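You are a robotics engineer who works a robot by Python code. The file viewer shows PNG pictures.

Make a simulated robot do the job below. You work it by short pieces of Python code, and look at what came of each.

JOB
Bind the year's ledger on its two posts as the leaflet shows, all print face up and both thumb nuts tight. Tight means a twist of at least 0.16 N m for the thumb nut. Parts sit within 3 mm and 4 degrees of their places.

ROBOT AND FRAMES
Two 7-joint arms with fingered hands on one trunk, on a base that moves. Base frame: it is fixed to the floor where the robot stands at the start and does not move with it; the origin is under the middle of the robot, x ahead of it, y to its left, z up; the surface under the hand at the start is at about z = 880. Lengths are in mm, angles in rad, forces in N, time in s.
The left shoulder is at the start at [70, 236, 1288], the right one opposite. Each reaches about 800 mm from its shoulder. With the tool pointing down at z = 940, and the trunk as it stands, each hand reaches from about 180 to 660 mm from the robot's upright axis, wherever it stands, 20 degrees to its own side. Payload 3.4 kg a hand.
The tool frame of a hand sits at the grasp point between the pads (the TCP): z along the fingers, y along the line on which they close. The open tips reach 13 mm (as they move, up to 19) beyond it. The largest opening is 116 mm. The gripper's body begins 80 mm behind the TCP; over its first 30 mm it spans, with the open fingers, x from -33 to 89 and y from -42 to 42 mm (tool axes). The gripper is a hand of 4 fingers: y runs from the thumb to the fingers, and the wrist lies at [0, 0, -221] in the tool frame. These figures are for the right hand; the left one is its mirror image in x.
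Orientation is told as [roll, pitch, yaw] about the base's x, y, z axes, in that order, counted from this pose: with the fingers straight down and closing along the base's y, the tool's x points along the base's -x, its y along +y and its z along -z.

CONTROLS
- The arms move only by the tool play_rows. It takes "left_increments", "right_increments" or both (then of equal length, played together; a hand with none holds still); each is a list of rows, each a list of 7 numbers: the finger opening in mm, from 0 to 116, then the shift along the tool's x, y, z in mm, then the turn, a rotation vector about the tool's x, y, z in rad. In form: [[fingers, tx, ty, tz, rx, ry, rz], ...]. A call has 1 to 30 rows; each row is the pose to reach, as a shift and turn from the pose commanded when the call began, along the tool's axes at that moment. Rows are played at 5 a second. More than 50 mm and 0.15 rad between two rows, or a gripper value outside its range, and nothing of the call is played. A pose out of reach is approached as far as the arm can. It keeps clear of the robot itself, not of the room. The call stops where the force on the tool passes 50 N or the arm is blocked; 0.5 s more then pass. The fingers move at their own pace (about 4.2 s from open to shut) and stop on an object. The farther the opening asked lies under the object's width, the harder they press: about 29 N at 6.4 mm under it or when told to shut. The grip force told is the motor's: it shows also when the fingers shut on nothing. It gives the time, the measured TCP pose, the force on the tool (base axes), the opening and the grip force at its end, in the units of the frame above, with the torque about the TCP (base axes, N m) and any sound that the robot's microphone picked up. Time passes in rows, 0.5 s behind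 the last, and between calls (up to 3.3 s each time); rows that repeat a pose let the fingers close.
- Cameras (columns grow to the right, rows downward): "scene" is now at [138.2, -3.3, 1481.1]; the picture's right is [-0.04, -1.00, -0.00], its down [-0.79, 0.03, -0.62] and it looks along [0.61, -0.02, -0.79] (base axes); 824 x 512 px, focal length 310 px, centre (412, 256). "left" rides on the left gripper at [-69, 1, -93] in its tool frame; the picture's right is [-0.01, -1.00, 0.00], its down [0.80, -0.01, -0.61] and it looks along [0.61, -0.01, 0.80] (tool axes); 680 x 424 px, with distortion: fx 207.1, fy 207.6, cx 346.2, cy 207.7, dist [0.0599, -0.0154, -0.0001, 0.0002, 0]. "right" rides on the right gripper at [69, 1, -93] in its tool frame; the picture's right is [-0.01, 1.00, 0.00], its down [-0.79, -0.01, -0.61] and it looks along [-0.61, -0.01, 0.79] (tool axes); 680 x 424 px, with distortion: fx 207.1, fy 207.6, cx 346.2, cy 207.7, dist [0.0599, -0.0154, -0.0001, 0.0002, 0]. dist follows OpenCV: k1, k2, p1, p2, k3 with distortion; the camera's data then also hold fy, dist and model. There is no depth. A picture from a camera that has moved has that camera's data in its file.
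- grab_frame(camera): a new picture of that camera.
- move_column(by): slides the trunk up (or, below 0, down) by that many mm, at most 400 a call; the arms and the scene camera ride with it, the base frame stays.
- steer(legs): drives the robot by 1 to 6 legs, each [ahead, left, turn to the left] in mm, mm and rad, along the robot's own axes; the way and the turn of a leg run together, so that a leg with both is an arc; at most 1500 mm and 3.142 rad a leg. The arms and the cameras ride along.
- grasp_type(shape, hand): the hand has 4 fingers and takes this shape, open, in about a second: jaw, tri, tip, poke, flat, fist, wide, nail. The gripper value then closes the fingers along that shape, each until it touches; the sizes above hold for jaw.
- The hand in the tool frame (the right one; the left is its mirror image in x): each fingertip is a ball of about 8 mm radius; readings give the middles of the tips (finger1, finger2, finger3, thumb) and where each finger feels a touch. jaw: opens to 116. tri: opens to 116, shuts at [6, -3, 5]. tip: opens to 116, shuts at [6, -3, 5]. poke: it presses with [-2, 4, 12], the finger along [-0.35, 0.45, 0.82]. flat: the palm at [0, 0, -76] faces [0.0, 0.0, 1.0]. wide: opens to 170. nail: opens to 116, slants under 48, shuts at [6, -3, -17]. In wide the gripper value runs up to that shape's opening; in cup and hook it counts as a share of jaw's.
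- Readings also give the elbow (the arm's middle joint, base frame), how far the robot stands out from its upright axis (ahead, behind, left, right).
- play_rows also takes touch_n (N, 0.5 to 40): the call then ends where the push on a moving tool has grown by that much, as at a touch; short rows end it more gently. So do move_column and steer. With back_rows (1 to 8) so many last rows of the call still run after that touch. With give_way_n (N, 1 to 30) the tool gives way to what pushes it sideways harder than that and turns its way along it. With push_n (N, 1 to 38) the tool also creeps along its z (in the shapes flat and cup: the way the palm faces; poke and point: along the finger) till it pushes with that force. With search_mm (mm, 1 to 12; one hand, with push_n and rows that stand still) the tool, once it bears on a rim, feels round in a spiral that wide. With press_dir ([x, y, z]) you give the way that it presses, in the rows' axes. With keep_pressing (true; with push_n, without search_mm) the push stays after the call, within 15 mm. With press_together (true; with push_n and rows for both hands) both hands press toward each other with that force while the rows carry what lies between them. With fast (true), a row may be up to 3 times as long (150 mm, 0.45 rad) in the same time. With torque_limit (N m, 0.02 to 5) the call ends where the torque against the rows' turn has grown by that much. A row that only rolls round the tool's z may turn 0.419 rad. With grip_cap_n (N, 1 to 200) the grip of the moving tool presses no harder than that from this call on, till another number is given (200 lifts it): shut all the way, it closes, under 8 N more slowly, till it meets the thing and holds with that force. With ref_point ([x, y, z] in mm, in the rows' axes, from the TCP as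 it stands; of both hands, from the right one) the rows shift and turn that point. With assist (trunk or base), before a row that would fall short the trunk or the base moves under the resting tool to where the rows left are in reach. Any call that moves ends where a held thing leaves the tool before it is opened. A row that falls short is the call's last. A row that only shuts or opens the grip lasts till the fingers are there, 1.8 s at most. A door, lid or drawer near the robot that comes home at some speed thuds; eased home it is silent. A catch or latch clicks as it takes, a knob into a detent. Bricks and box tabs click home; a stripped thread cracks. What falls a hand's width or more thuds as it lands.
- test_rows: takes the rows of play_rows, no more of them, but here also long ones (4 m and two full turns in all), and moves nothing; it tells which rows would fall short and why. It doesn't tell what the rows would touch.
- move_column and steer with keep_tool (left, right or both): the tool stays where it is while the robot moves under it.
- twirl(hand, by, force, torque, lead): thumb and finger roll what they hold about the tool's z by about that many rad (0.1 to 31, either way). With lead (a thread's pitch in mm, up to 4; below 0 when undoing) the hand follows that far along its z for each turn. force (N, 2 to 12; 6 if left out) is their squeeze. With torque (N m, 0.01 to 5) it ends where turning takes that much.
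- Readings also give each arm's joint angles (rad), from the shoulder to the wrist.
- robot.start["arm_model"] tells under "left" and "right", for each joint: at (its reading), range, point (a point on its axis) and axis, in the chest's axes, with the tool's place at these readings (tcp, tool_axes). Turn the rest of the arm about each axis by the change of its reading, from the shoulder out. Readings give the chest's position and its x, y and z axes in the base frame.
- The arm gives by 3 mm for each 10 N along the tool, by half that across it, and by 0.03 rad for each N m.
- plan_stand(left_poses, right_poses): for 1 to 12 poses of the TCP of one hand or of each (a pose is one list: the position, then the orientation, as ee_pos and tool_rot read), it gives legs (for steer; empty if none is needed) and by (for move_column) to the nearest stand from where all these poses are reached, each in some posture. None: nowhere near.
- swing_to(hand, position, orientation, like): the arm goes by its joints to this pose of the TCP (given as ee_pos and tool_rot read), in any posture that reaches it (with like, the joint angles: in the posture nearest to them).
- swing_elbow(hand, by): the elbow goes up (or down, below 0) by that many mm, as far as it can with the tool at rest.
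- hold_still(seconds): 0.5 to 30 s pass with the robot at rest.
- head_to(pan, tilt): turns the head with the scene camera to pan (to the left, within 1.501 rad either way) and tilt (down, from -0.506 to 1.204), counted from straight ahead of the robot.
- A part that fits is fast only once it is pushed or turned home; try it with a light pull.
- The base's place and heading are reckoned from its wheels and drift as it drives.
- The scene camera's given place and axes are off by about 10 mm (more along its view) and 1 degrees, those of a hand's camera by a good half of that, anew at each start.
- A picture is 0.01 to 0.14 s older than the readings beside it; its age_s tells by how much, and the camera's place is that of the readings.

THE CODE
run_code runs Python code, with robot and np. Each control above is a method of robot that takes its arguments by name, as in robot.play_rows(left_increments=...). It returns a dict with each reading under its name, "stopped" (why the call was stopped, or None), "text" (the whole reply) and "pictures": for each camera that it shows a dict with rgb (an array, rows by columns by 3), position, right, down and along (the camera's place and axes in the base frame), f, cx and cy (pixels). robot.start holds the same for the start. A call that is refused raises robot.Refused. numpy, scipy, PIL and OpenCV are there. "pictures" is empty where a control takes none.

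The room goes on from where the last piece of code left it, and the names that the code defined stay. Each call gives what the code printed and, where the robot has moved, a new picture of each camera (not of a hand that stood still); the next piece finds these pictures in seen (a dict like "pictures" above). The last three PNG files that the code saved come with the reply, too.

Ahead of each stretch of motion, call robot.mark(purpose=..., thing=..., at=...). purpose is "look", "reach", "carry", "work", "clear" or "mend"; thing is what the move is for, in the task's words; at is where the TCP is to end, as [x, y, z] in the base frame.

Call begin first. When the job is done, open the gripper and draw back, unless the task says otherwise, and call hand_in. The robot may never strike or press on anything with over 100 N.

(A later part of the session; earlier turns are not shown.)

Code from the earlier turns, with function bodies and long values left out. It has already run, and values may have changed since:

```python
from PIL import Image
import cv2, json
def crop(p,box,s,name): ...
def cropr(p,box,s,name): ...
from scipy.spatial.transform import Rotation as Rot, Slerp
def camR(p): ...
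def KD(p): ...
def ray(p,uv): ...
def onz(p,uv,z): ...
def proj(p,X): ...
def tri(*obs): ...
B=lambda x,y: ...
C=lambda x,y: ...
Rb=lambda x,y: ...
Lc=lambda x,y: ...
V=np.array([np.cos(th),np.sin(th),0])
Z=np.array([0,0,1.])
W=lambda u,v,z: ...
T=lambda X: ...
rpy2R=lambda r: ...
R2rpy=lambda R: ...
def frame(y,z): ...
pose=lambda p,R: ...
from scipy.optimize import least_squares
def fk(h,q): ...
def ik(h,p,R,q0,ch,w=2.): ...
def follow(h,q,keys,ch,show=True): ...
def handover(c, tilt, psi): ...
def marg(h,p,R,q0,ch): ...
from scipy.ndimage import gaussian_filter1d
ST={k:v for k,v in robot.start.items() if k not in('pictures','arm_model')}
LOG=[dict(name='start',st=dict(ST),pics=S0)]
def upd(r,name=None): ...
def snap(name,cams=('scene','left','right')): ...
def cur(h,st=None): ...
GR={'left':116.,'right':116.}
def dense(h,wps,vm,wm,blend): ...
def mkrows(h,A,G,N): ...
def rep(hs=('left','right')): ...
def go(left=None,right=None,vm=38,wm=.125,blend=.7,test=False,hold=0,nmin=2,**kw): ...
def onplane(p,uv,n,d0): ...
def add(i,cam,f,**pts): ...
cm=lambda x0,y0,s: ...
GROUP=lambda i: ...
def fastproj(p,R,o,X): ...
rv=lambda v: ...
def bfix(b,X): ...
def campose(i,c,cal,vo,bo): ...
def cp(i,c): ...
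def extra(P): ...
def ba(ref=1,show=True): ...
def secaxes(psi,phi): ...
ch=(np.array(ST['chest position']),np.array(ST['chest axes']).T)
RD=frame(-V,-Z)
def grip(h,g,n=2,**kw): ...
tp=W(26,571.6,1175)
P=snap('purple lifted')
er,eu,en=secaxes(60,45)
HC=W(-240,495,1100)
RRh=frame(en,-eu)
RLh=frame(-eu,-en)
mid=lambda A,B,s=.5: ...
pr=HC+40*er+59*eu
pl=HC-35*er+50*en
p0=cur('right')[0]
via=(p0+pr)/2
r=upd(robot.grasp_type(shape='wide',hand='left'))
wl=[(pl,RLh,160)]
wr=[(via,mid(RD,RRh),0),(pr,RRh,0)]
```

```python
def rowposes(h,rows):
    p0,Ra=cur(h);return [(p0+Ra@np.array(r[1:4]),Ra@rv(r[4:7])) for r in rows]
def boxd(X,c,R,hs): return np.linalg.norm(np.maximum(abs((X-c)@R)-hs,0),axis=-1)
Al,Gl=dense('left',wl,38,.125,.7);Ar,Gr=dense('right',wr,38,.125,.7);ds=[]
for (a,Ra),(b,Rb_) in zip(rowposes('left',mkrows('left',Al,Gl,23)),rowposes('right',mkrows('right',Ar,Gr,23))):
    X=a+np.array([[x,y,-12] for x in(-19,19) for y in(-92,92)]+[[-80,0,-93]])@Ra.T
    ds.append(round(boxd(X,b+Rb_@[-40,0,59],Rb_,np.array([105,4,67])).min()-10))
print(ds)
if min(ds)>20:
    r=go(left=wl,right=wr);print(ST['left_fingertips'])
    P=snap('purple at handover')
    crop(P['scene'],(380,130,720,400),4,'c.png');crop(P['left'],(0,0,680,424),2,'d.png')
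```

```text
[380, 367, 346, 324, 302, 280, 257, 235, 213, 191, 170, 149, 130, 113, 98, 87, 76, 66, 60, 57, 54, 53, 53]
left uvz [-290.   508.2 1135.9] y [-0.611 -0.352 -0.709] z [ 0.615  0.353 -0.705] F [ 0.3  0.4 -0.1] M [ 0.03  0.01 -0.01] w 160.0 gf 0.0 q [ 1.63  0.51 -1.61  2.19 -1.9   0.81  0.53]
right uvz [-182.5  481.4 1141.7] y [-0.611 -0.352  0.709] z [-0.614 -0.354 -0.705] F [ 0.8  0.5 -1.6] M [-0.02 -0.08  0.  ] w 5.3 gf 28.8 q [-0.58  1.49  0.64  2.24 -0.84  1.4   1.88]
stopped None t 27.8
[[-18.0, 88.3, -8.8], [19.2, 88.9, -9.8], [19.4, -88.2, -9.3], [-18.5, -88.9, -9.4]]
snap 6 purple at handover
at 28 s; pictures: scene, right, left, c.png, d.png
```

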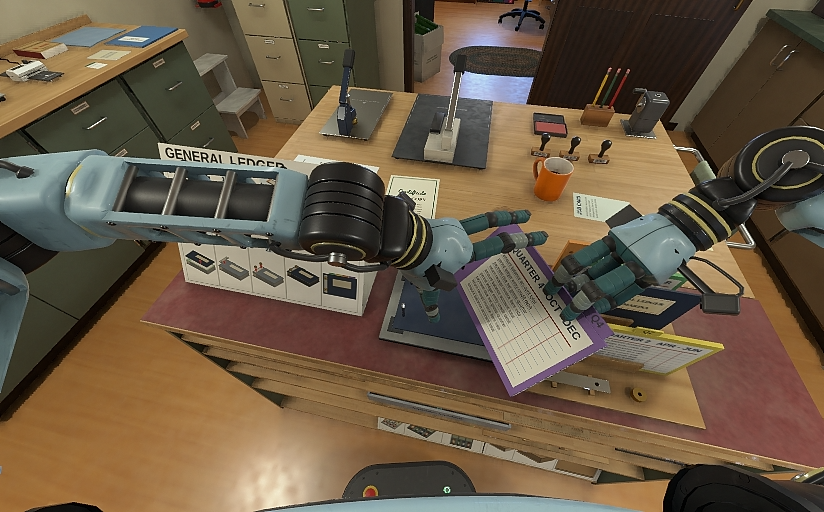

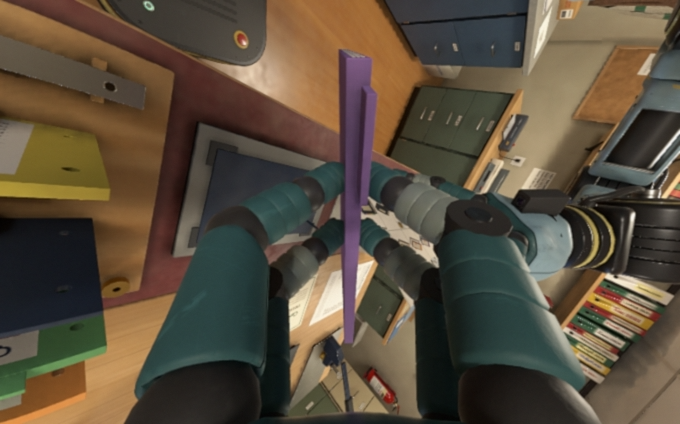

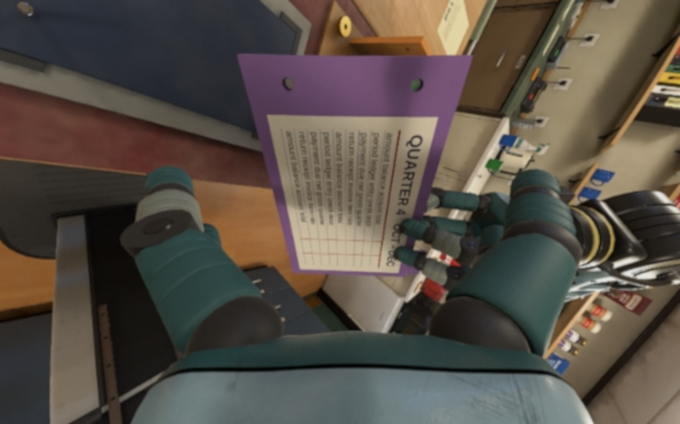

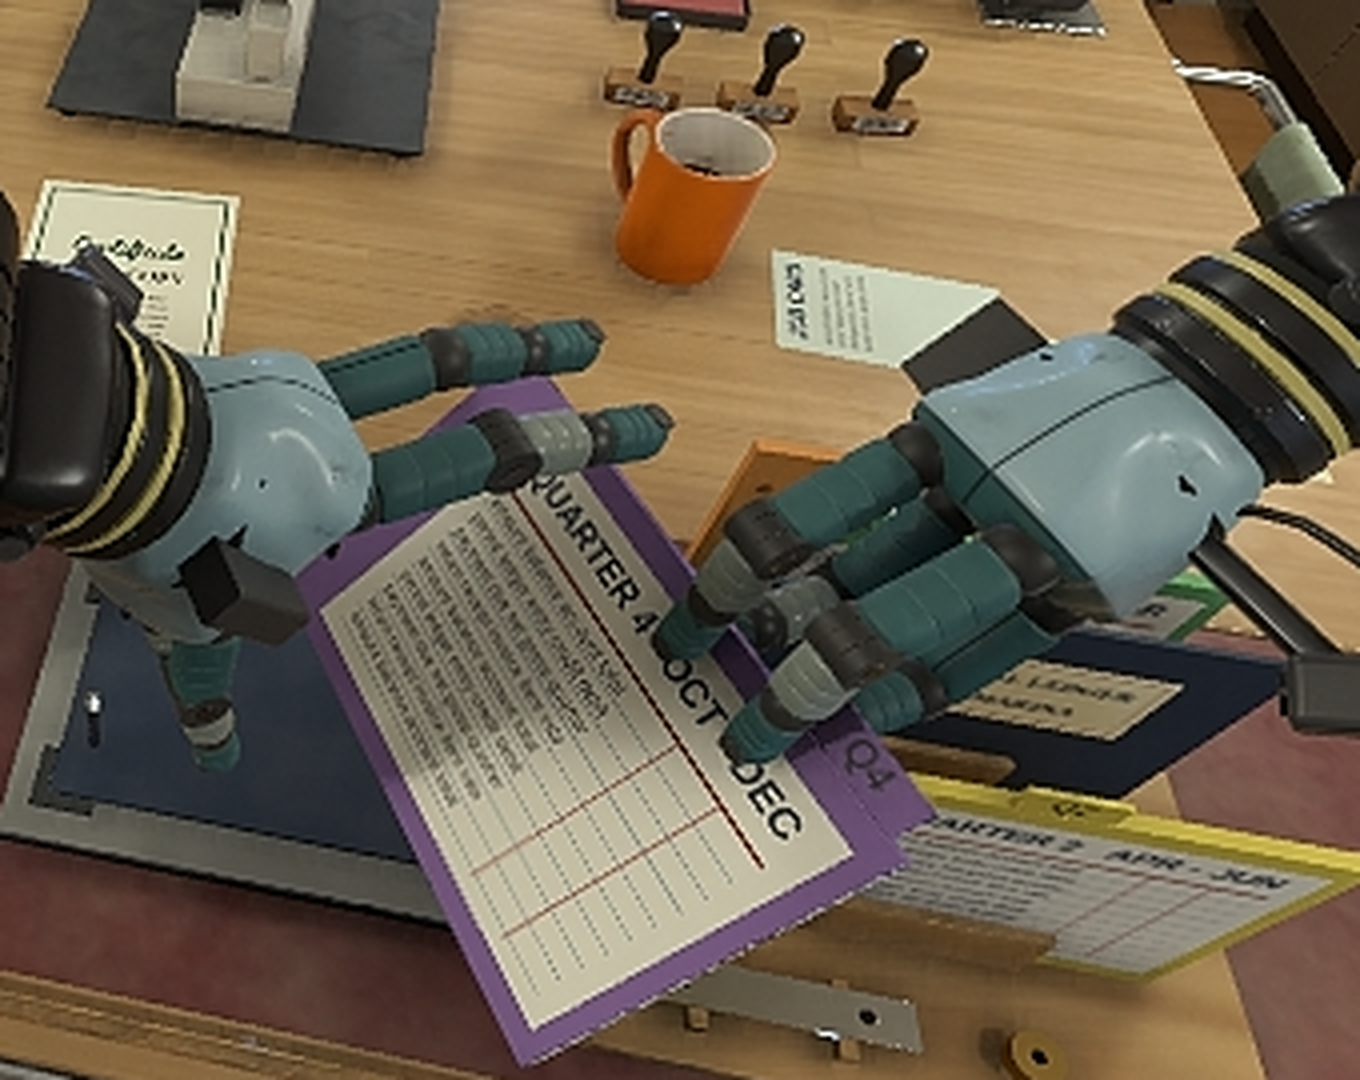

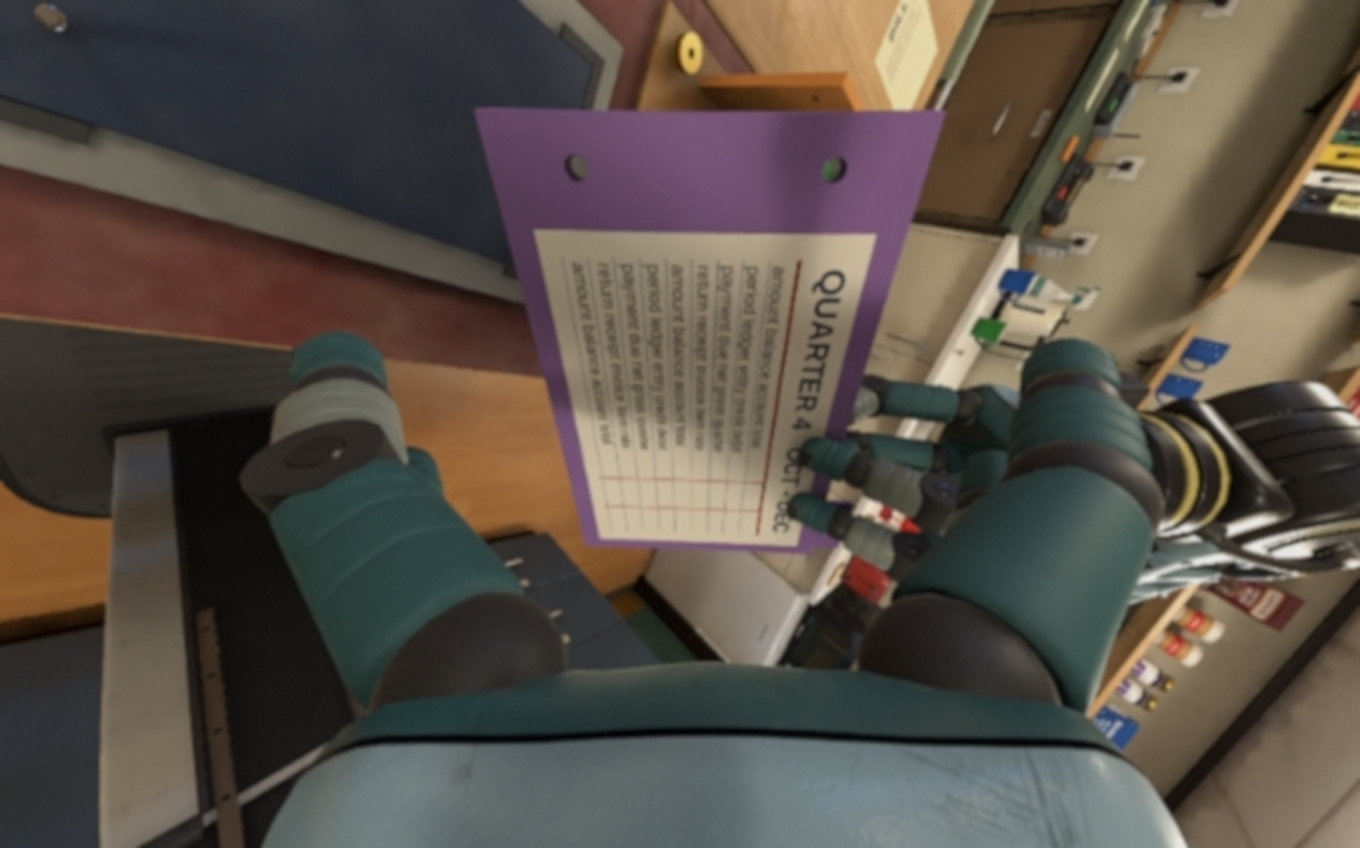

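```python
from scipy.ndimage import map_coordinates,gaussian_filter
SEC=dict(x0=-105.,x1=105.,hy=67.,lx0=-73.,lx1=97.,ly0=-57.,ly1=57.,hx=-91.,t=8.)
def medges(M):
    x0,x1,h=M['x0'],M['x1'],M['hy'];a,b,c,d=M['lx0'],M['lx1'],M['ly0'],M['ly1']
    return dict(spine=((x0,-h),(x0,h)),top=((x0,h),(x1,h)),fore=((x1,h),(x1,-h)),bot=((x1,-h),(x0,-h)),Ls=((a,c),(a,d)),Lt=((a,d),(b,d)),Lf=((b,d),(b,c)),Lb=((b,c),(a,c)))
def epts(M,n,s):
    a,b=np.array(medges(M)[n]);return np.c_[a+np.outer(s,b-a),np.zeros(len(s))]
pj=lambda p,X:fastproj(p,np.array([p['right'],p['down'],p['along']]).T,p['position'],X)
def findedge(img,uv,nrm,rng):
    ts=np.arange(-rng-1,rng+1.01,.25);Q=uv[:,None]+ts[None,:,None]*nrm[:,None]-.5
    I=np.stack([map_coordinates(img[...,k],[Q[...,1],Q[...,0]],order=1,mode='nearest') for k in range(3)],-1)
    g=np.linalg.norm(gaussian_filter1d(I,3,axis=1,order=1),axis=-1)*4
    k=(g*np.exp(-.5*(ts/(rng*1.2))**2))[:,4:-4].argmax(1)+4;i=np.arange(len(uv))
    a,b,c=g[i,k-1],g[i,k],g[i,k+1];d=np.clip(.5*(a-c)/np.minimum(a-2*b+c,-1e-6),-3,3)
    return uv+(ts[k]+d*.25)[:,None]*nrm,(b>4)&(k>4)&(k<len(ts)-5)
def fitsec(ps,c,R,M,free=(),rngs=(6,3,2,1.5),skip=(),draw=True,prior=None):
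    M=dict(M);imgs=[p['rgb'].astype(float) for p in ps]
    for rng in rngs:
        E=[]
        for k,p in enumerate(ps):
            oc=(p['position']-c)@R
            for n,(a,b) in medges(M).items():
                if n in skip:continue
                d=np.array(b)-a
                if n[0]!='L' and (oc[:2]-a)@np.array([-d[1],d[0]])>0:continue
                s=np.linspace(.03,.97,50);uv=pj(p,c+epts(M,n,s)@R.T);t=pj(p,c+epts(M,n,s+.001)@R.T)-uv
                nr=np.c_[-t[:,1],t[:,0]]/np.linalg.norm(t,axis=1)[:,None];q,ok=findedge(imgs[k],uv,nr,rng)
                H,Wd=imgs[k].shape[:2];ok&=(uv[:,0]>3)&(uv[:,0]<Wd-3)&(uv[:,1]>3)&(uv[:,1]<H-3)
                if ok.sum()>3:E.append((k,n,s[ok],q[ok],nr[ok]))
        def F(x,split=False):
            M2=dict(M);M2.update({n:M[n]+x[6+j] for j,n in enumerate(free)});R2=R@rv(x[3:6]);c2=c+x[:3]
            e=[((pj(ps[k],c2+epts(M2,n,s)@R2.T)-q)*nr).sum(1) for k,n,s,q,nr in E]
            return e if split else np.concatenate(e+[x[:3]*.02,x[3:6]*2])
        s=least_squares(F,np.zeros(6+len(free)),loss='cauchy',f_scale=rng/6,x_scale='jac');e=F(s.x,True)
        M.update({n:M[n]+s.x[6+j] for j,n in enumerate(free)});c=c+s.x[:3];R=R@rv(s.x[3:6])
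    print(' '.join(f'{k}{n}:{(abs(ee)<.4).sum()}/{np.median(ee):.2f}' for (k,n,*_),ee in zip(E,e)))
    if draw:
        for k,p in enumerate(ps):overlay(p,c,R,M,f'fit{k}.png')
    return c,R,M
circ=lambda r:np.c_[r*np.cos(np.linspace(0,6.283,17)),r*np.sin(np.linspace(0,6.283,17)),np.zeros(17)]
def dots(p,X,name,box=None,s=None):
    uv=pj(p,X);H,Wd=p['rgb'].shape[:2]
    if box is None:box=(int(max(0,uv[:,0].min()-15)),int(max(0,uv[:,1].min()-15)),int(min(Wd,uv[:,0].max()+15)),int(min(H,uv[:,1].max()+15)))
    s=s or min(10,900/max(box[2]-box[0],box[3]-box[1]))
    im=Image.fromarray(p['rgb']).crop(box);w,h=round(im.width*s),round(im.height*s);sx,sy=w/im.width,h/im.height;a=np.array(im.resize((w,h),Image.LANCZOS))
    for x,y in uv:
        if abs(x)<5000 and abs(y)<5000:cv2.circle(a,(int((x-box[0])*sx),int((y-box[1])*sy)),1,(0,255,255),-1)
    Image.fromarray(a).save(name)
def overlay(p,c,R,M,name):
    X=np.concatenate([epts(M,n,np.linspace(0,1,15)) for n in medges(M)]+[circ(3.6)+[M['hx'],y,0] for y in(-40,40)])
    dots(p,c+X@R.T,name)
def intool(h,c,R,i=-1):
    p,Rt=cur(h,LOG[i]['st']);N=np.diag([1.,-1,-1]) if h=='left' else np.array([[1,0,0],[0,0,1],[0,-1,0.]])
    print(h,'face centre in tool',(Rt.T@(c-p)).round(2),'rot deg',np.degrees(Rot.from_matrix(Rt.T@R@N.T).as_rotvec()).round(2));return Rt.T@(c-p),Rt.T@R
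l6,s6=cp(6,'left'),cp(6,'scene');RS=np.array([er,eu,en]).T
mp=[(l6,(-105,-67),(237.5,53.5)),(l6,(-105,67),(472,55.5)),(l6,(105,-67),(293,273)),(l6,(-91,-40),(288,84)),(l6,(-91,40),(417,85)),(s6,(105,-67),(380+523/4,130+1067/4)),(s6,(105,67),(380+908/4,130+860/4)),(s6,(-105,-67),(380+295/4,130+580/4))][:7]
s=least_squares(lambda x:np.concatenate([pj(p,HC+x[:3]+RS@rv(x[3:])@np.r_[m,0])[0]-uv for p,m,uv in mp]),np.zeros(6));print(s.x,s.fun)
c6,R6,M6=fitsec([l6,s6],HC+s.x[:3],RS@rv(s.x[3:]),SEC,free=('hy','lx0','lx1','ly0','ly1'),rngs=(4,3,2,1.5))
print(M6);intool('left',c6,R6);intool('right',c6,R6)
for uv in [(288,84),(417,85)]:print((onplane(l6,uv,R6[:,2],c6@R6[:,2])-c6)@R6)
```

```text
[-0.324 -1.384  0.169  0.011  0.008  0.001] [-0.384  0.925 -0.481 -0.455  0.714 -0.623  0.808  0.448  0.68  -0.092 -1.051 -0.952 -1.237  0.392]
0spine:15/-0.10 0top:20/-0.03 0fore:45/-0.15 0bot:48/0.05 0Ls:50/0.02 0Lt:35/-0.10 0Lf:46/0.23 0Lb:50/0.06 1spine:4/0.44 1bot:2/-0.67 1Ls:33/-0.01 1Lt:32/0.25 1Lf:48/-0.14 1Lb:0/-0.70
{'x0': -105.0, 'x1': 105.0, 'hy': np.float64(67.87932283368053), 'lx0': np.float64(-66.95440306830325), 'lx1': np.float64(104.2964248378972), 'ly0': np.float64(-58.2734324098966), 'ly1': np.float64(58.32771723505324), 'hx': -91.0, 't': 8.0}
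left face centre in tool [31.26 -0.84 51.79] rot deg [ 2.19  0.38 -0.1 ]
right face centre in tool [-45.58   0.43  59.56] rot deg [2.48 0.14 0.42]
[-85.141 -40.442   0.   ]
[-85.133  40.177  -0.   ]
at 28 s; pictures: fit0.png, fit1.png
```

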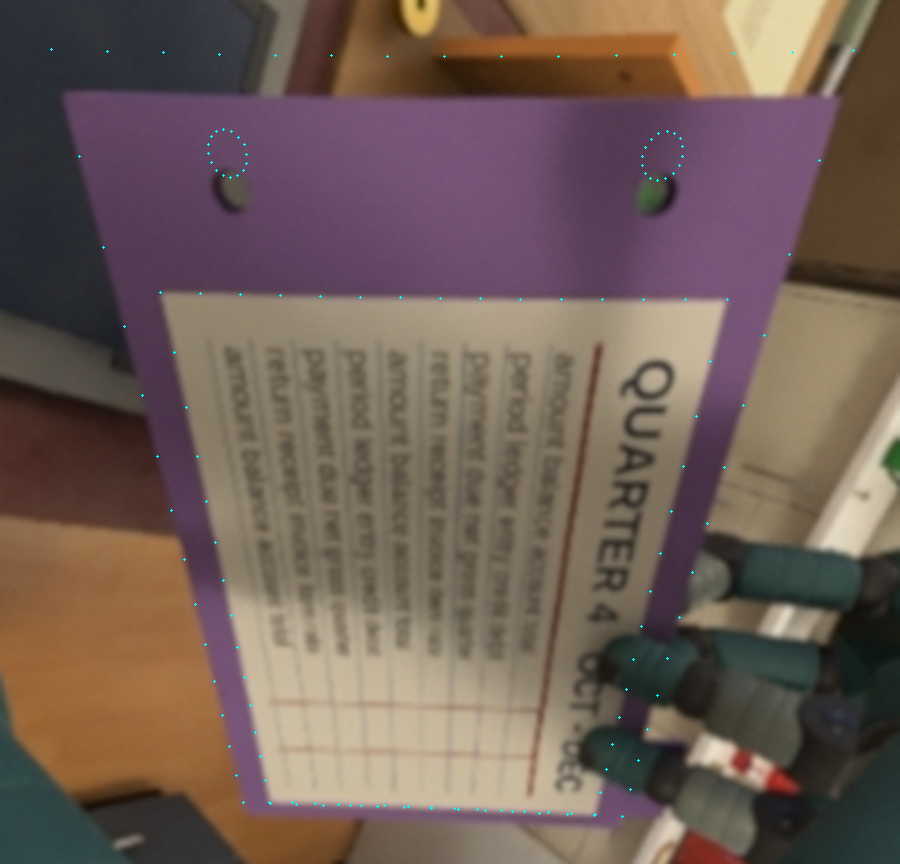

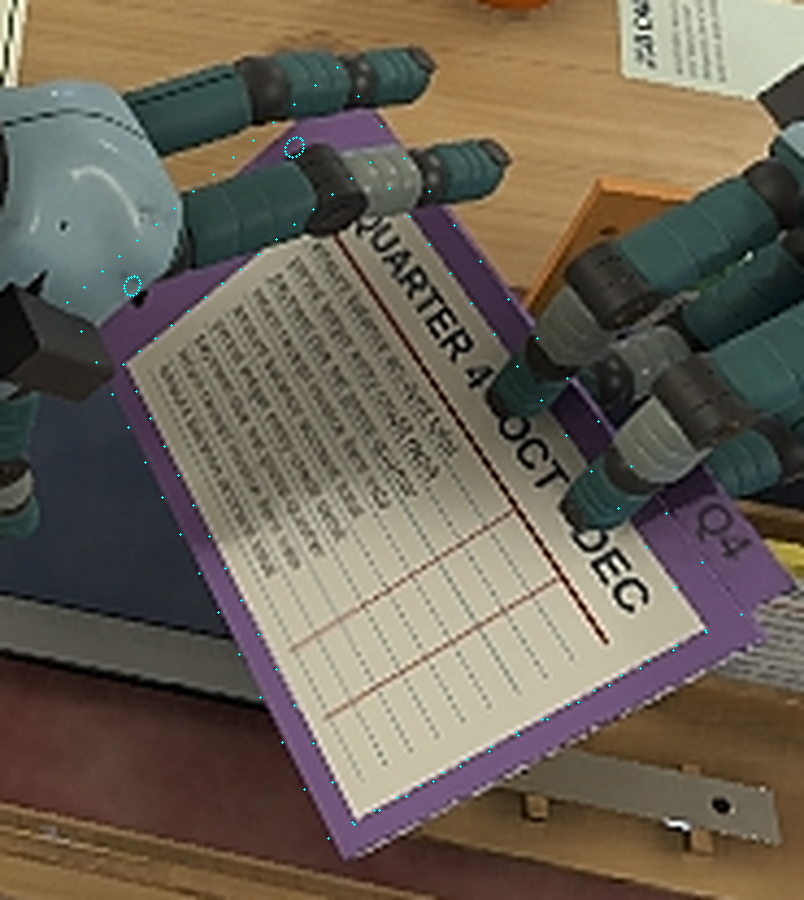

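```python
SEC.update(hy=67.5,ly0=-58,ly1=58)
c6,R6,M6=fitsec([l6,s6],c6+6*R6[:,0],R6,SEC,rngs=(4,3,2),draw=False)
c6,R6,M6=fitsec([l6,s6],c6,R6,SEC,free=('hy','lx0','lx1','ly0','ly1'),rngs=(2,1.5))
print(M6);intool('left',c6,R6);intool('right',c6,R6)
for uv in [(288,84),(417,85)]:print((onplane(l6,uv,R6[:,2],c6@R6[:,2])-c6)@R6)
c7,R7,M7=fitsec([l6],c6,R6,M6,free=('lx0','lx1','ly0','ly1','hy'),rngs=(2,1.5),draw=False);print(M7);intool('left',c7,R7)
for uv in [(288,84),(417,85)]:print((onplane(l6,uv,R7[:,2],c7@R7[:,2])-c7)@R7)
c7,R7,M7=fitsec([s6],c6,R6,M6,rngs=(2,1.5),draw=False);intool('left',c7,R7)
```

```text
0top:21/0.09 0fore:48/-0.06 0bot:29/0.22 0Ls:49/0.12 0Lt:36/-0.06 0Lf:39/0.21 0Lb:33/0.30 1spine:13/0.14 1bot:11/-0.67 1Ls:32/-0.05 1Lt:22/0.19 1Lf:0/1.11 1Lb:6/-0.69
0top:19/0.01 0fore:48/0.09 0bot:50/0.06 0Ls:49/-0.00 0Lt:35/-0.13 0Lf:50/0.01 0Lb:50/0.06 1spine:11/0.17 1bot:1/-0.74 1Ls:33/-0.04 1Lt:33/0.23 1Lf:50/-0.04 1Lb:0/-0.74
{'x0': -105.0, 'x1': 105.0, 'hy': np.float64(67.84680155386438), 'lx0': np.float64(-73.65989468515087), 'lx1': np.float64(97.54850148831568), 'ly0': np.float64(-58.231166946819584), 'ly1': np.float64(58.273874321327064), 'hx': -91.0, 't': 8.0}
left face centre in tool [37.95 -0.92 51.58] rot deg [ 2.04  0.45 -0.13]
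right face centre in tool [-38.89   0.65  59.47] rot deg [2.33 0.17 0.49]
[-91.88 -40.42  -0.  ]
[-91.793  40.17   -0.   ]
0top:29/-0.02 0fore:48/0.01 0bot:50/-0.01 0Ls:50/0.01 0Lt:34/0.00 0Lf:50/-0.02 0Lb:50/0.01
{'x0': -105.0, 'x1': 105.0, 'hy': np.float64(65.80765269523944), 'lx0': np.float64(-69.799702867038), 'lx1': np.float64(97.63173457737868), 'ly0': np.float64(-56.498116066077664), 'ly1': np.float64(56.503220013753335), 'hx': -91.0, 't': 8.0}
left face centre in tool [32.9  -0.74 47.26] rot deg [1.95 0.05 0.01]
[-87.355 -39.227  -0.   ]
[-87.461  38.724   0.   ]
0spine:11/-0.03 0bot:42/0.01 0Ls:34/-0.00 0Lt:37/-0.00 0Lf:50/0.01 0Lb:50/-0.01
left face centre in tool [37.67 -1.25 52.38] rot deg [ 2.83  0.05 -0.06]
at 28 s; pictures: fit0.png, fit1.png
```

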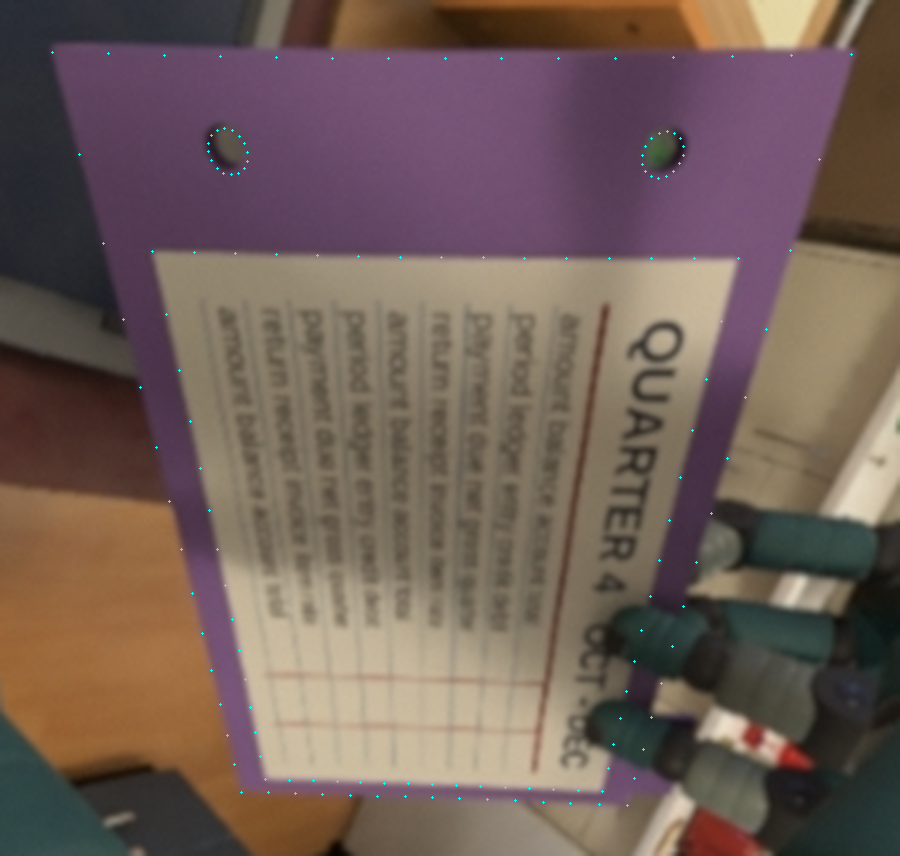

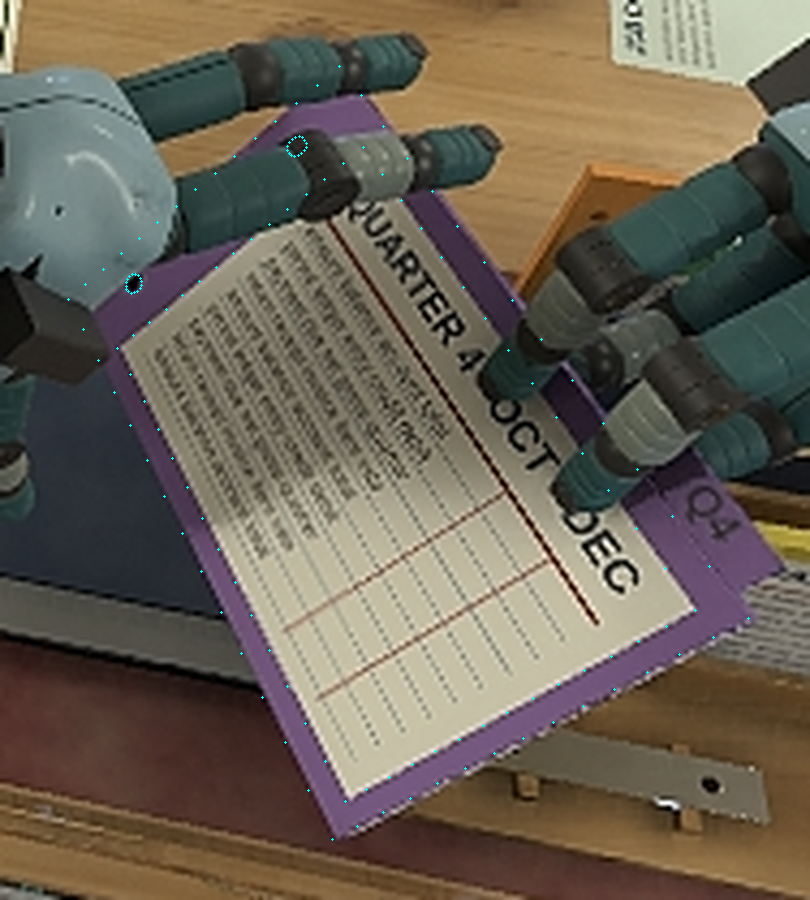

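```python
for i,h,uv in [(0,'left',(196,213)),(1,'left',(220,207)),(6,'left',(158,226)),(0,'right',(546,237)),(3,'right',(515,223)),(5,'right',(477,212))]:
    p,R=cur(h,LOG[i]['st']);x=-30 if h=='left' else 30
    print(i,h,LOG[i]['st'][h+'_width'],(R.T@(onplane(cp(i,h),uv,R[:,0],p@R[:,0]+x)-p)).round(1))
crop(LOG[0]['pics']['scene'],(510,100,730,250),6,'a.png')
crop(LOG[6]['pics']['right'],(350,140,620,300),5,'b.png')
```

```text
0 left 115.9 [-30.   54.5 -46.3]
1 left 34.2 [-30.   42.7 -48.3]
6 left 160.0 [-30.   58.3 -52.4]
0 right 116.3 [ 30.   50.2 -48.1]
3 right 32.1 [ 30.   43.7 -42.3]
5 right 5.5 [ 30.   38.1 -37.9]
at 28 s; pictures: a.png, b.png
```

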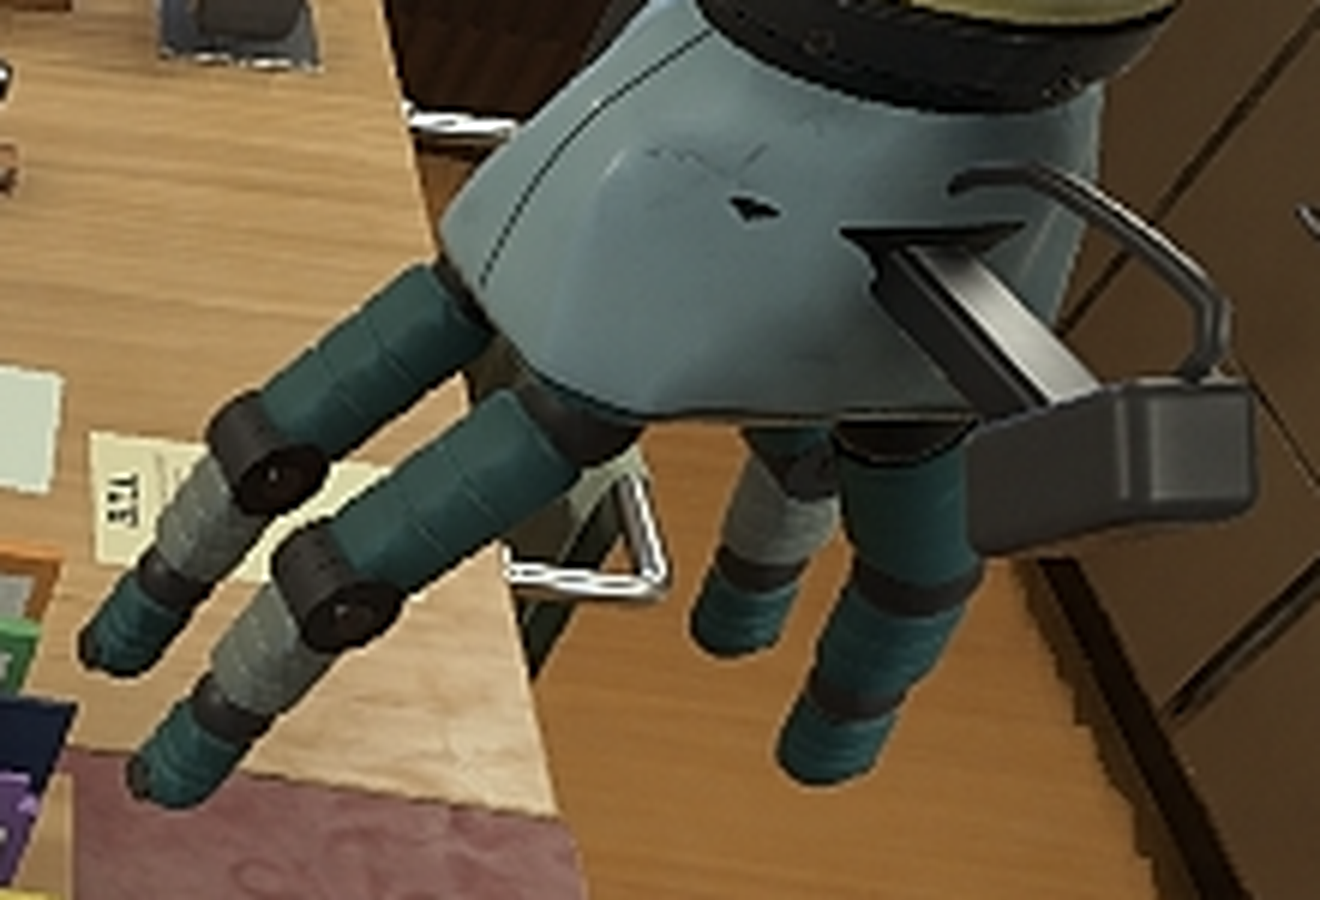

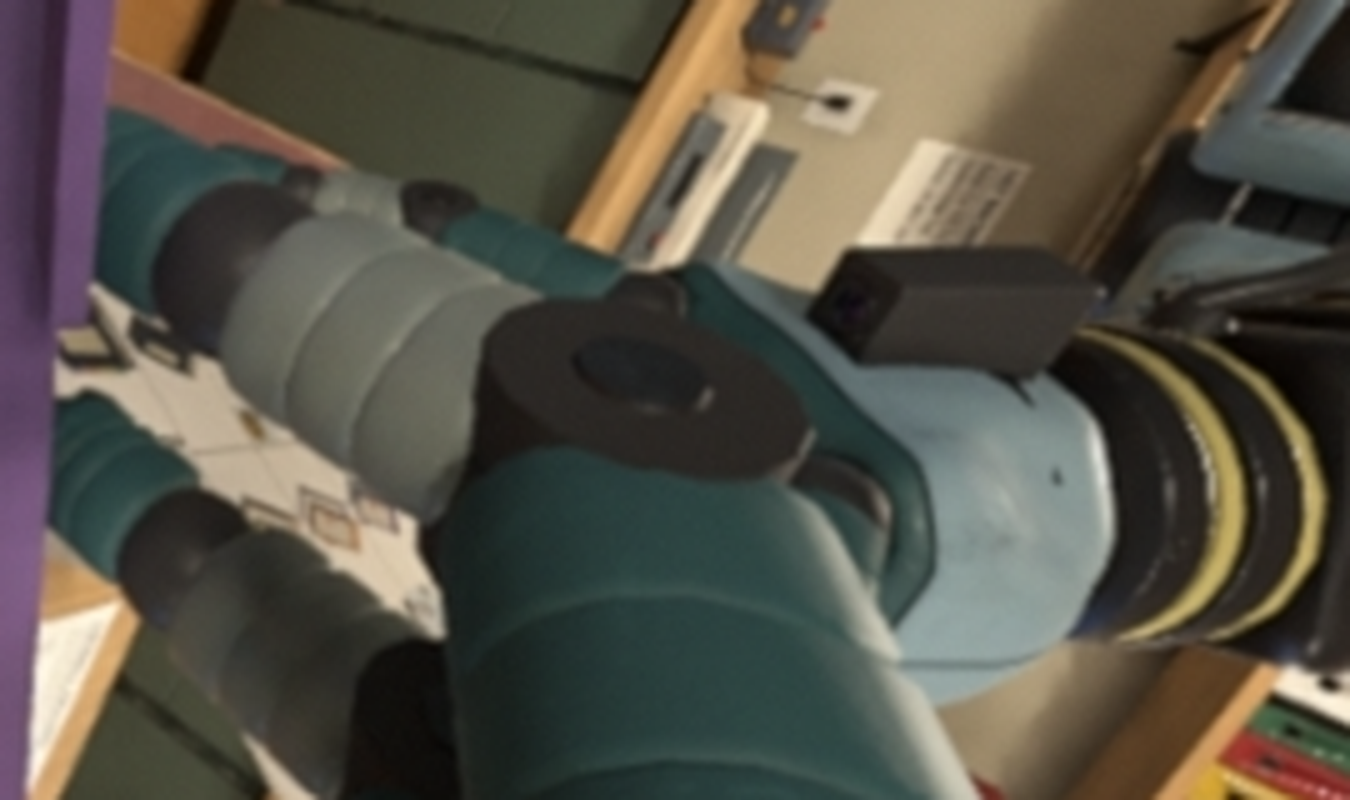

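```python
import inspect
def fitsec(ps,c,R,M,free=(),rngs=(6,3,2,1.5),skip=(),draw=True):
    M=dict(M);imgs=[p['rgb'].astype(float) for p in ps]
    for rng in rngs:
        E=[]
        for k,p in enumerate(ps):
            oc=(p['position']-c)@R
            for n,(a,b) in medges(M).items():
                if n in skip:continue
                d=np.array(b)-a;d/=np.linalg.norm(d)
                if n[0]!='L' and (oc[:2]-a)@np.array([-d[1],d[0]])>12:continue
                s=np.linspace(.03,.97,50);uv=pj(p,c+epts(M,n,s)@R.T);t=pj(p,c+epts(M,n,s+.001)@R.T)-uv
                nr=np.c_[-t[:,1],t[:,0]]/np.linalg.norm(t,axis=1)[:,None];q,ok=findedge(imgs[k],uv,nr,rng if n not in('fore','Lf') else min(rng,3))
                H,Wd=imgs[k].shape[:2];ok&=(uv[:,0]>3)&(uv[:,0]<Wd-3)&(uv[:,1]>3)&(uv[:,1]<H-3)
                if ok.sum()>3:E.append((k,n,s[ok],q[ok],nr[ok]))
        def F(x,split=False):
            M2=dict(M);M2.update({n:M[n]+x[6+j] for j,n in enumerate(free)});R2=R@rv(x[3:6]);c2=c+x[:3]
            e=[((pj(ps[k],c2+epts(M2,n,s)@R2.T)-q)*nr).sum(1) for k,n,s,q,nr in E]
            return e if split else np.concatenate(e+[x[:3]*.02,x[3:6]*2])
        s=least_squares(F,np.zeros(6+len(free)),loss='cauchy',f_scale=rng/6,x_scale='jac');e=F(s.x,True)
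        M.update({n:M[n]+s.x[6+j] for j,n in enumerate(free)});c=c+s.x[:3];R=R@rv(s.x[3:6])
    print(' '.join(f'{k}{n}:{(abs(ee)<.4).sum()}/{np.median(ee):.2f}' for (k,n,*_),ee in zip(E,e)))
    if draw:
        for k,p in enumerate(ps):overlay(p,c,R,M,f'fit{k}.png')
    return c,R,M
c7,R7,M7=fitsec([l6],c6,R6,SEC,rngs=(4,3,2,1.5),draw=False);intool('left',c7,R7);intool('right',c7,R7)
c8,R8,M8=fitsec([l6],c7,R7,SEC,free=('lx0','lx1','ly0','ly1','hy'),rngs=(2,1.5),draw=False);print(M8);intool('left',c8,R8)
NL=np.diag([1.,-1,-1])
Rt=R7@NL;tp=c7-Rt@[36.5,0,-2]
robot.mark(purpose='reach',thing='section Q4 (handover to the left hand)',at=list(tp))
r=go(left=[(tp,Rt,146)],vm=12,touch_n=4);print(ST['left_fingertips'])
P=snap('left around purple')
c9,R9,_=fitsec([cp(-1,'left')],c7,R7,SEC);intool('left',c9,R9);intool('right',c9,R9)
```

```text
0spine:14/0.49 0top:20/-0.06 0fore:48/-0.05 0bot:47/-0.04 0Ls:40/-0.24 0Lt:33/-0.19 0Lf:40/0.20 0Lb:50/-0.09
left face centre in tool [36.91 -0.93 50.67] rot deg [ 1.93  0.46 -0.12]
right face centre in tool [-39.93   1.55  59.47] rot deg [2.23 0.16 0.5 ]
0spine:49/0.01 0top:27/-0.01 0fore:48/0.01 0bot:49/-0.01 0Ls:50/0.02 0Lt:36/-0.00 0Lf:50/-0.02 0Lb:50/0.00
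{'x0': -105.0, 'x1': 105.0, 'hy': np.float64(67.0156678456543), 'lx0': np.float64(-72.89219504297198), 'lx1': np.float64(97.50477142715093), 'ly0': np.float64(-57.51201079226996), 'ly1': np.float64(57.54414546731587), 'hx': -91.0, 't': 8.0}
left face centre in tool [36.65 -0.79 49.91] rot deg [ 1.97  0.08 -0.  ]
left uvz [-255.   526.9 1099.1] y [-0.591 -0.347 -0.728] z [ 0.634  0.357 -0.686] F [ 0.2  0.3 -0.4] M [0.01 0.   0.01] w 146.9 gf 0.1 q [ 1.53  0.38 -1.66  2.06 -2.05  0.76  0.56]
stopped None t 30.6
[[-18.6, 80.6, -4.6], [18.7, 80.2, -5.5], [18.5, -81.1, -4.9], [-18.9, -81.6, -4.7]]
snap 7 left around purple
0spine:2/1.42 0top:15/-0.13 0fore:41/-0.08 0bot:44/0.04 0Ls:50/-0.09 0Lt:28/-0.21 0Lf:47/0.16 0Lb:50/-0.13
left face centre in tool [35.88 -1.22 -2.25] rot deg [0.96 0.09 0.07]
right face centre in tool [-39.7    0.79  57.3 ] rot deg [2.8  0.26 0.48]
at 31 s; pictures: scene, left, fit0.png
```

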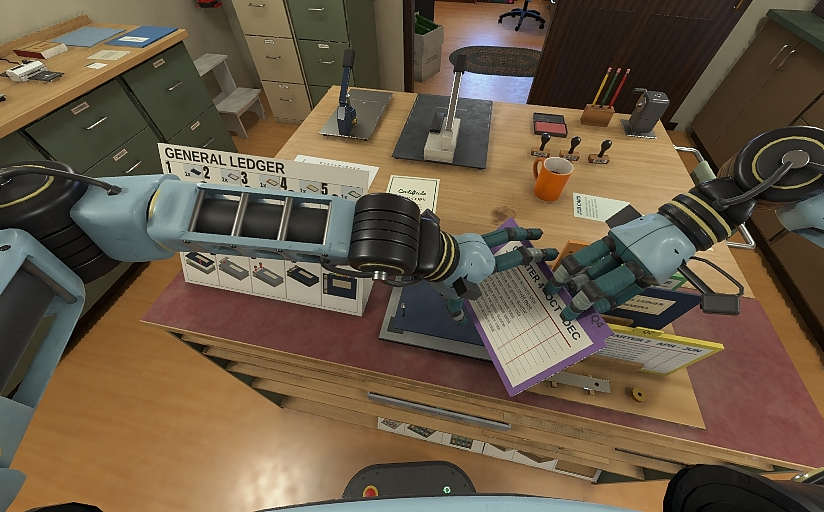

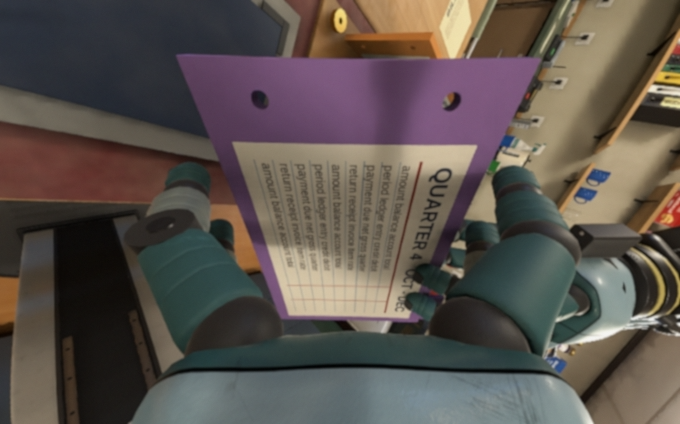

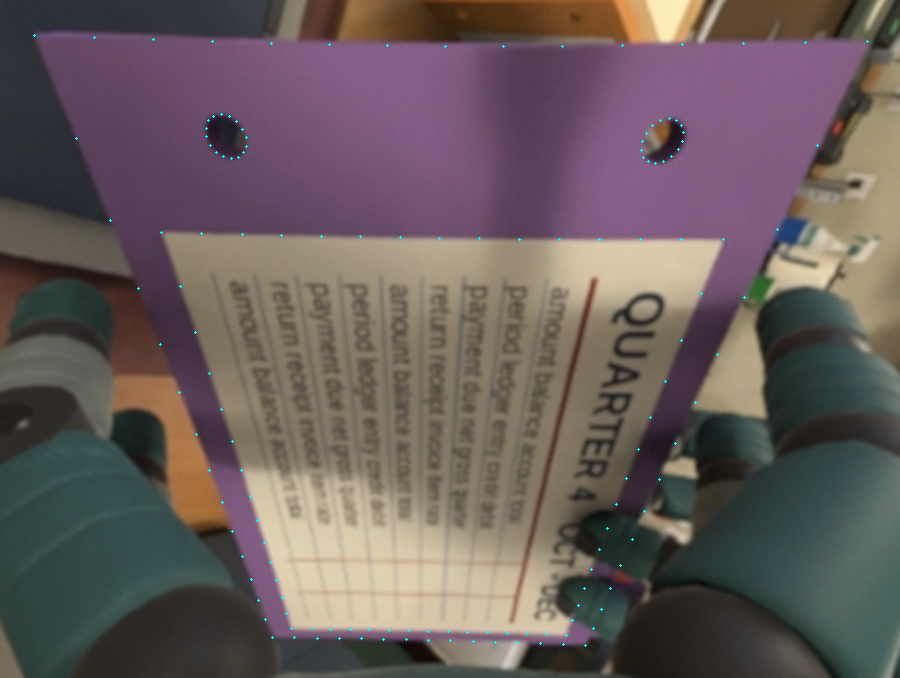

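```python
SEC=dict(M8)
c9,R9,_=fitsec([cp(-1,'left')],c9,R9,SEC,draw=False);a,_=intool('left',c9,R9)
dz=float(a[2]+6);dy=float(a[1])
r=upd(robot.play_rows(left_increments=[[146,0,dy,dz,0,0,0]]+[[120,0,dy,dz,0,0,0]]*3,grip_cap_n=16));GR['left']=120;rep()
print(ST['left_fingertips'],r.get('left_touch'))
P=snap('left closed on purple')
c9,R9,_=fitsec([cp(-1,'left')],c9,R9,SEC);intool('left',c9,R9);intool('right',c9,R9)
```

```text
0spine:40/0.09 0top:25/-0.08 0fore:44/-0.01 0bot:45/0.02 0Ls:50/-0.11 0Lt:34/-0.02 0Lf:50/0.04 0Lb:50/-0.04
left face centre in tool [35.42 -1.21 -2.82] rot deg [ 0.79 -0.18  0.19]
left uvz [-253.5  529.  1098.7] y [-0.591 -0.345 -0.729] z [ 0.636  0.357 -0.684] F [-1.6 -0.1  1.3] M [ 0.   -0.05  0.  ] w 137.2 gf 16.0 q [ 1.53  0.38 -1.66  2.05 -2.05  0.76  0.56]
right uvz [-182.   481.8 1141.7] y [-0.613 -0.35   0.708] z [-0.614 -0.353 -0.706] F [ 1.9  0.3 -2.3] M [-0.04 -0.16 -0.09] w 5.1 gf 29.4 q [-0.58  1.48  0.65  2.24 -0.85  1.4   1.89]
stopped None t 32.0
[[-18.6, 74.5, -0.4], [19.8, 74.1, 0.3], [18.4, -74.1, -1.2], [-18.5, -73.9, -1.4]] [[-19.4, 68.2, -1.6], [19.1, 67.5, -1.2], [18.7, -67.3, -4.8], [-19.2, -66.8, -4.4]]
snap 8 left closed on purple
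0spine:40/0.06 0top:21/0.20 0fore:38/-0.05 0bot:36/-0.06 0Ls:50/-0.09 0Lt:34/-0.11 0Lf:50/0.03 0Lb:50/0.00
left face centre in tool [36.19  2.07 -4.24] rot deg [1.47 0.32 0.21]
right face centre in tool [-40.37   1.22  59.64] rot deg [3.37 0.08 0.68]
at 32 s; pictures: scene, left, fit0.png
```

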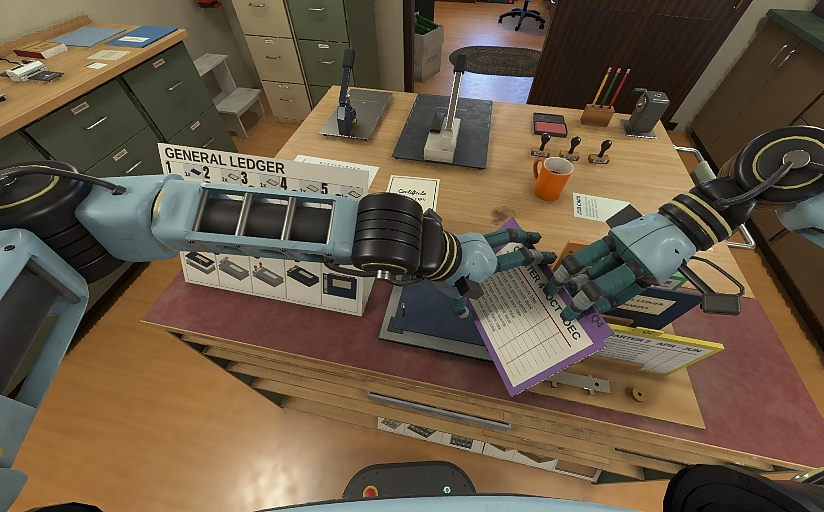

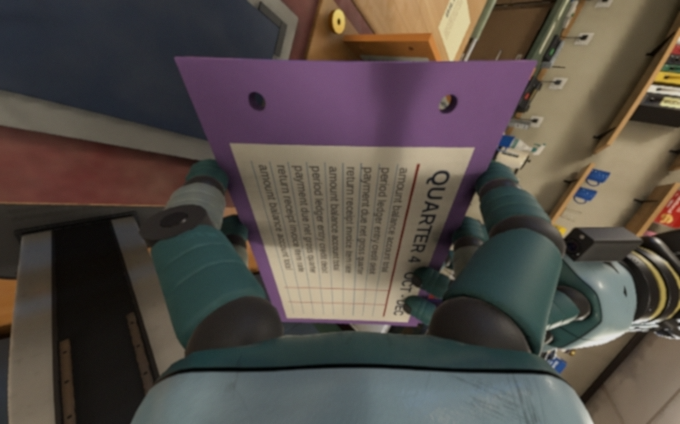

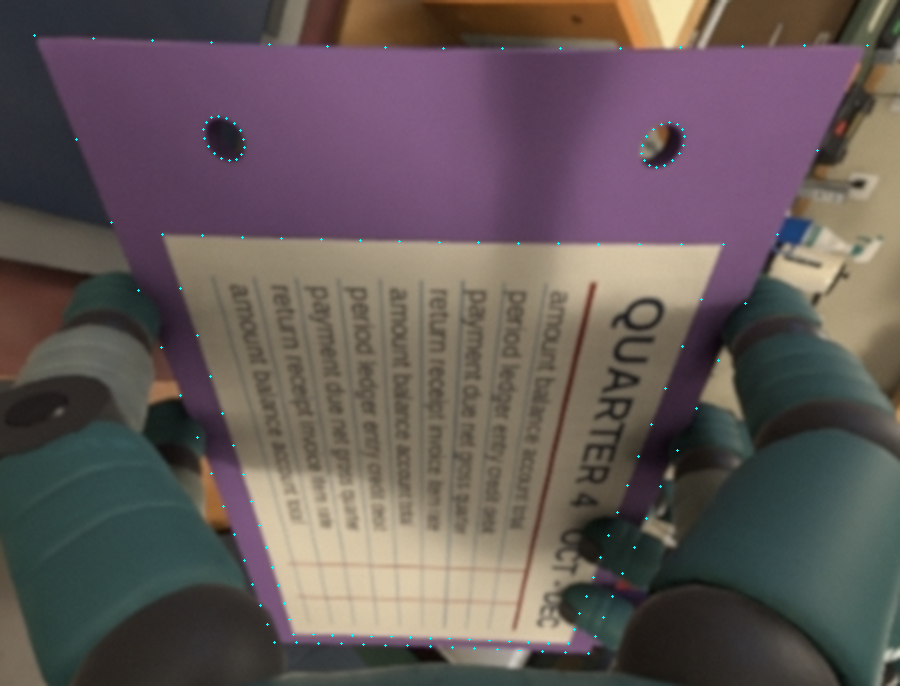

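```python
robot.mark(purpose='clear',thing='section Q4',at=list(cur('right')[0]+45*eu))
r=grip('right',20,n=1);rep(['left']);print(ST['left_fingertips'],r.get('left_touch'))
g=robot.grab_frame(camera='left');print(g.keys());print(g['text'][:300])
P=snap('right opened')
for h in('left','right'):
    L=[]
    for e in LOG:
        p,R=cur(h,e['st']);q=e['pics'][h];L.append(np.r_[R.T@(q['position']-p),Rot.from_matrix(R.T@camR(q)).as_rotvec()])
    print(np.array(L))
c9,R9,_=fitsec([cp(-1,'left')],c9,R9,SEC);intool('left',c9,R9)
```

```text
right uvz [-182.4  481.6 1142.1] y [-0.608 -0.354  0.71 ] z [-0.617 -0.353 -0.704] F [-0.1  0.9 -0.1] M [-0.03  0.02 -0.03] w 20.1 gf 0.2 q [-0.58  1.48  0.65  2.24 -0.84  1.4   1.88]
stopped None t 33.2
{'right_fingertips': [[19.0, 17.6, 4.4], [-18.9, 18.4, 3.8], [-19.4, -18.3, 5.2], [18.6, -18.2, 4.7]]}
left uvz [-252.6  528.3 1098. ] y [-0.592 -0.346 -0.728] z [ 0.633  0.358 -0.686] F [-0.1  0.3 -0.4] M [ 0.05  0.05 -0.02] w 137.0 gf 15.5 q [ 1.53  0.37 -1.66  2.05 -2.05  0.76  0.56]
stopped None t 33.2
[[-18.6, 74.5, -0.4], [19.8, 74.1, 0.3], [19.0, -73.2, 0.3], [-19.1, -72.3, 0.1]] [[-18.8, 67.8, -2.6], [19.2, 67.8, -1.4], [18.8, -66.9, -5.0], [-19.3, -67.1, -4.8]]
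dict_keys(['stopped', 'text', 'taken', 'pictures'])
taken
snap 9 right opened
[[-67.115  -0.067 -92.634  -0.507   0.512  -1.519]
 [-68.856   0.422 -94.031  -0.507   0.513  -1.517]
 [-68.863   1.584 -93.107  -0.508   0.515  -1.52 ]
 [-68.431   0.354 -92.455  -0.509   0.511  -1.518]
 [-68.431   0.354 -92.555  -0.509   0.511  -1.518]
 [-68.374   0.436 -92.456  -0.509   0.511  -1.518]
 [-68.653   0.651 -93.2    -0.509   0.514  -1.517]
 [-69.329   0.057 -93.557  -0.511   0.515  -1.518]
 [-68.871   1.755 -93.952  -0.508   0.511  -1.518]
 [-68.854   0.423 -93.299  -0.511   0.514  -1.517]]
[[ 71.2     0.229 -91.6    -0.509  -0.514   1.519]
 [ 71.1     0.229 -91.7    -0.508  -0.513   1.519]
 [ 68.083   0.368 -91.664  -0.509  -0.515   1.52 ]
 [ 68.217   0.186 -92.737  -0.512  -0.514   1.519]
 [ 69.502  -0.001 -92.561  -0.508  -0.513   1.52 ]
 [ 67.365   3.061 -91.831  -0.511  -0.513   1.519]
 [ 68.51    0.782 -92.512  -0.51   -0.511   1.52 ]
 [ 68.483   0.78  -92.373  -0.51   -0.511   1.52 ]
 [ 68.688   1.534 -92.135  -0.51   -0.513   1.518]
 [ 68.716   1.133 -93.587  -0.509  -0.512   1.521]]
0spine:41/0.09 0top:19/0.03 0fore:40/-0.00 0bot:34/-0.03 0Ls:50/-0.12 0Lt:38/-0.13 0Lf:50/0.04 0Lb:50/-0.05
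left face centre in tool [36.52  0.88 -3.53] rot deg [1.37 0.19 0.25]
at 33 s; pictures: scene, right, fit0.png
```

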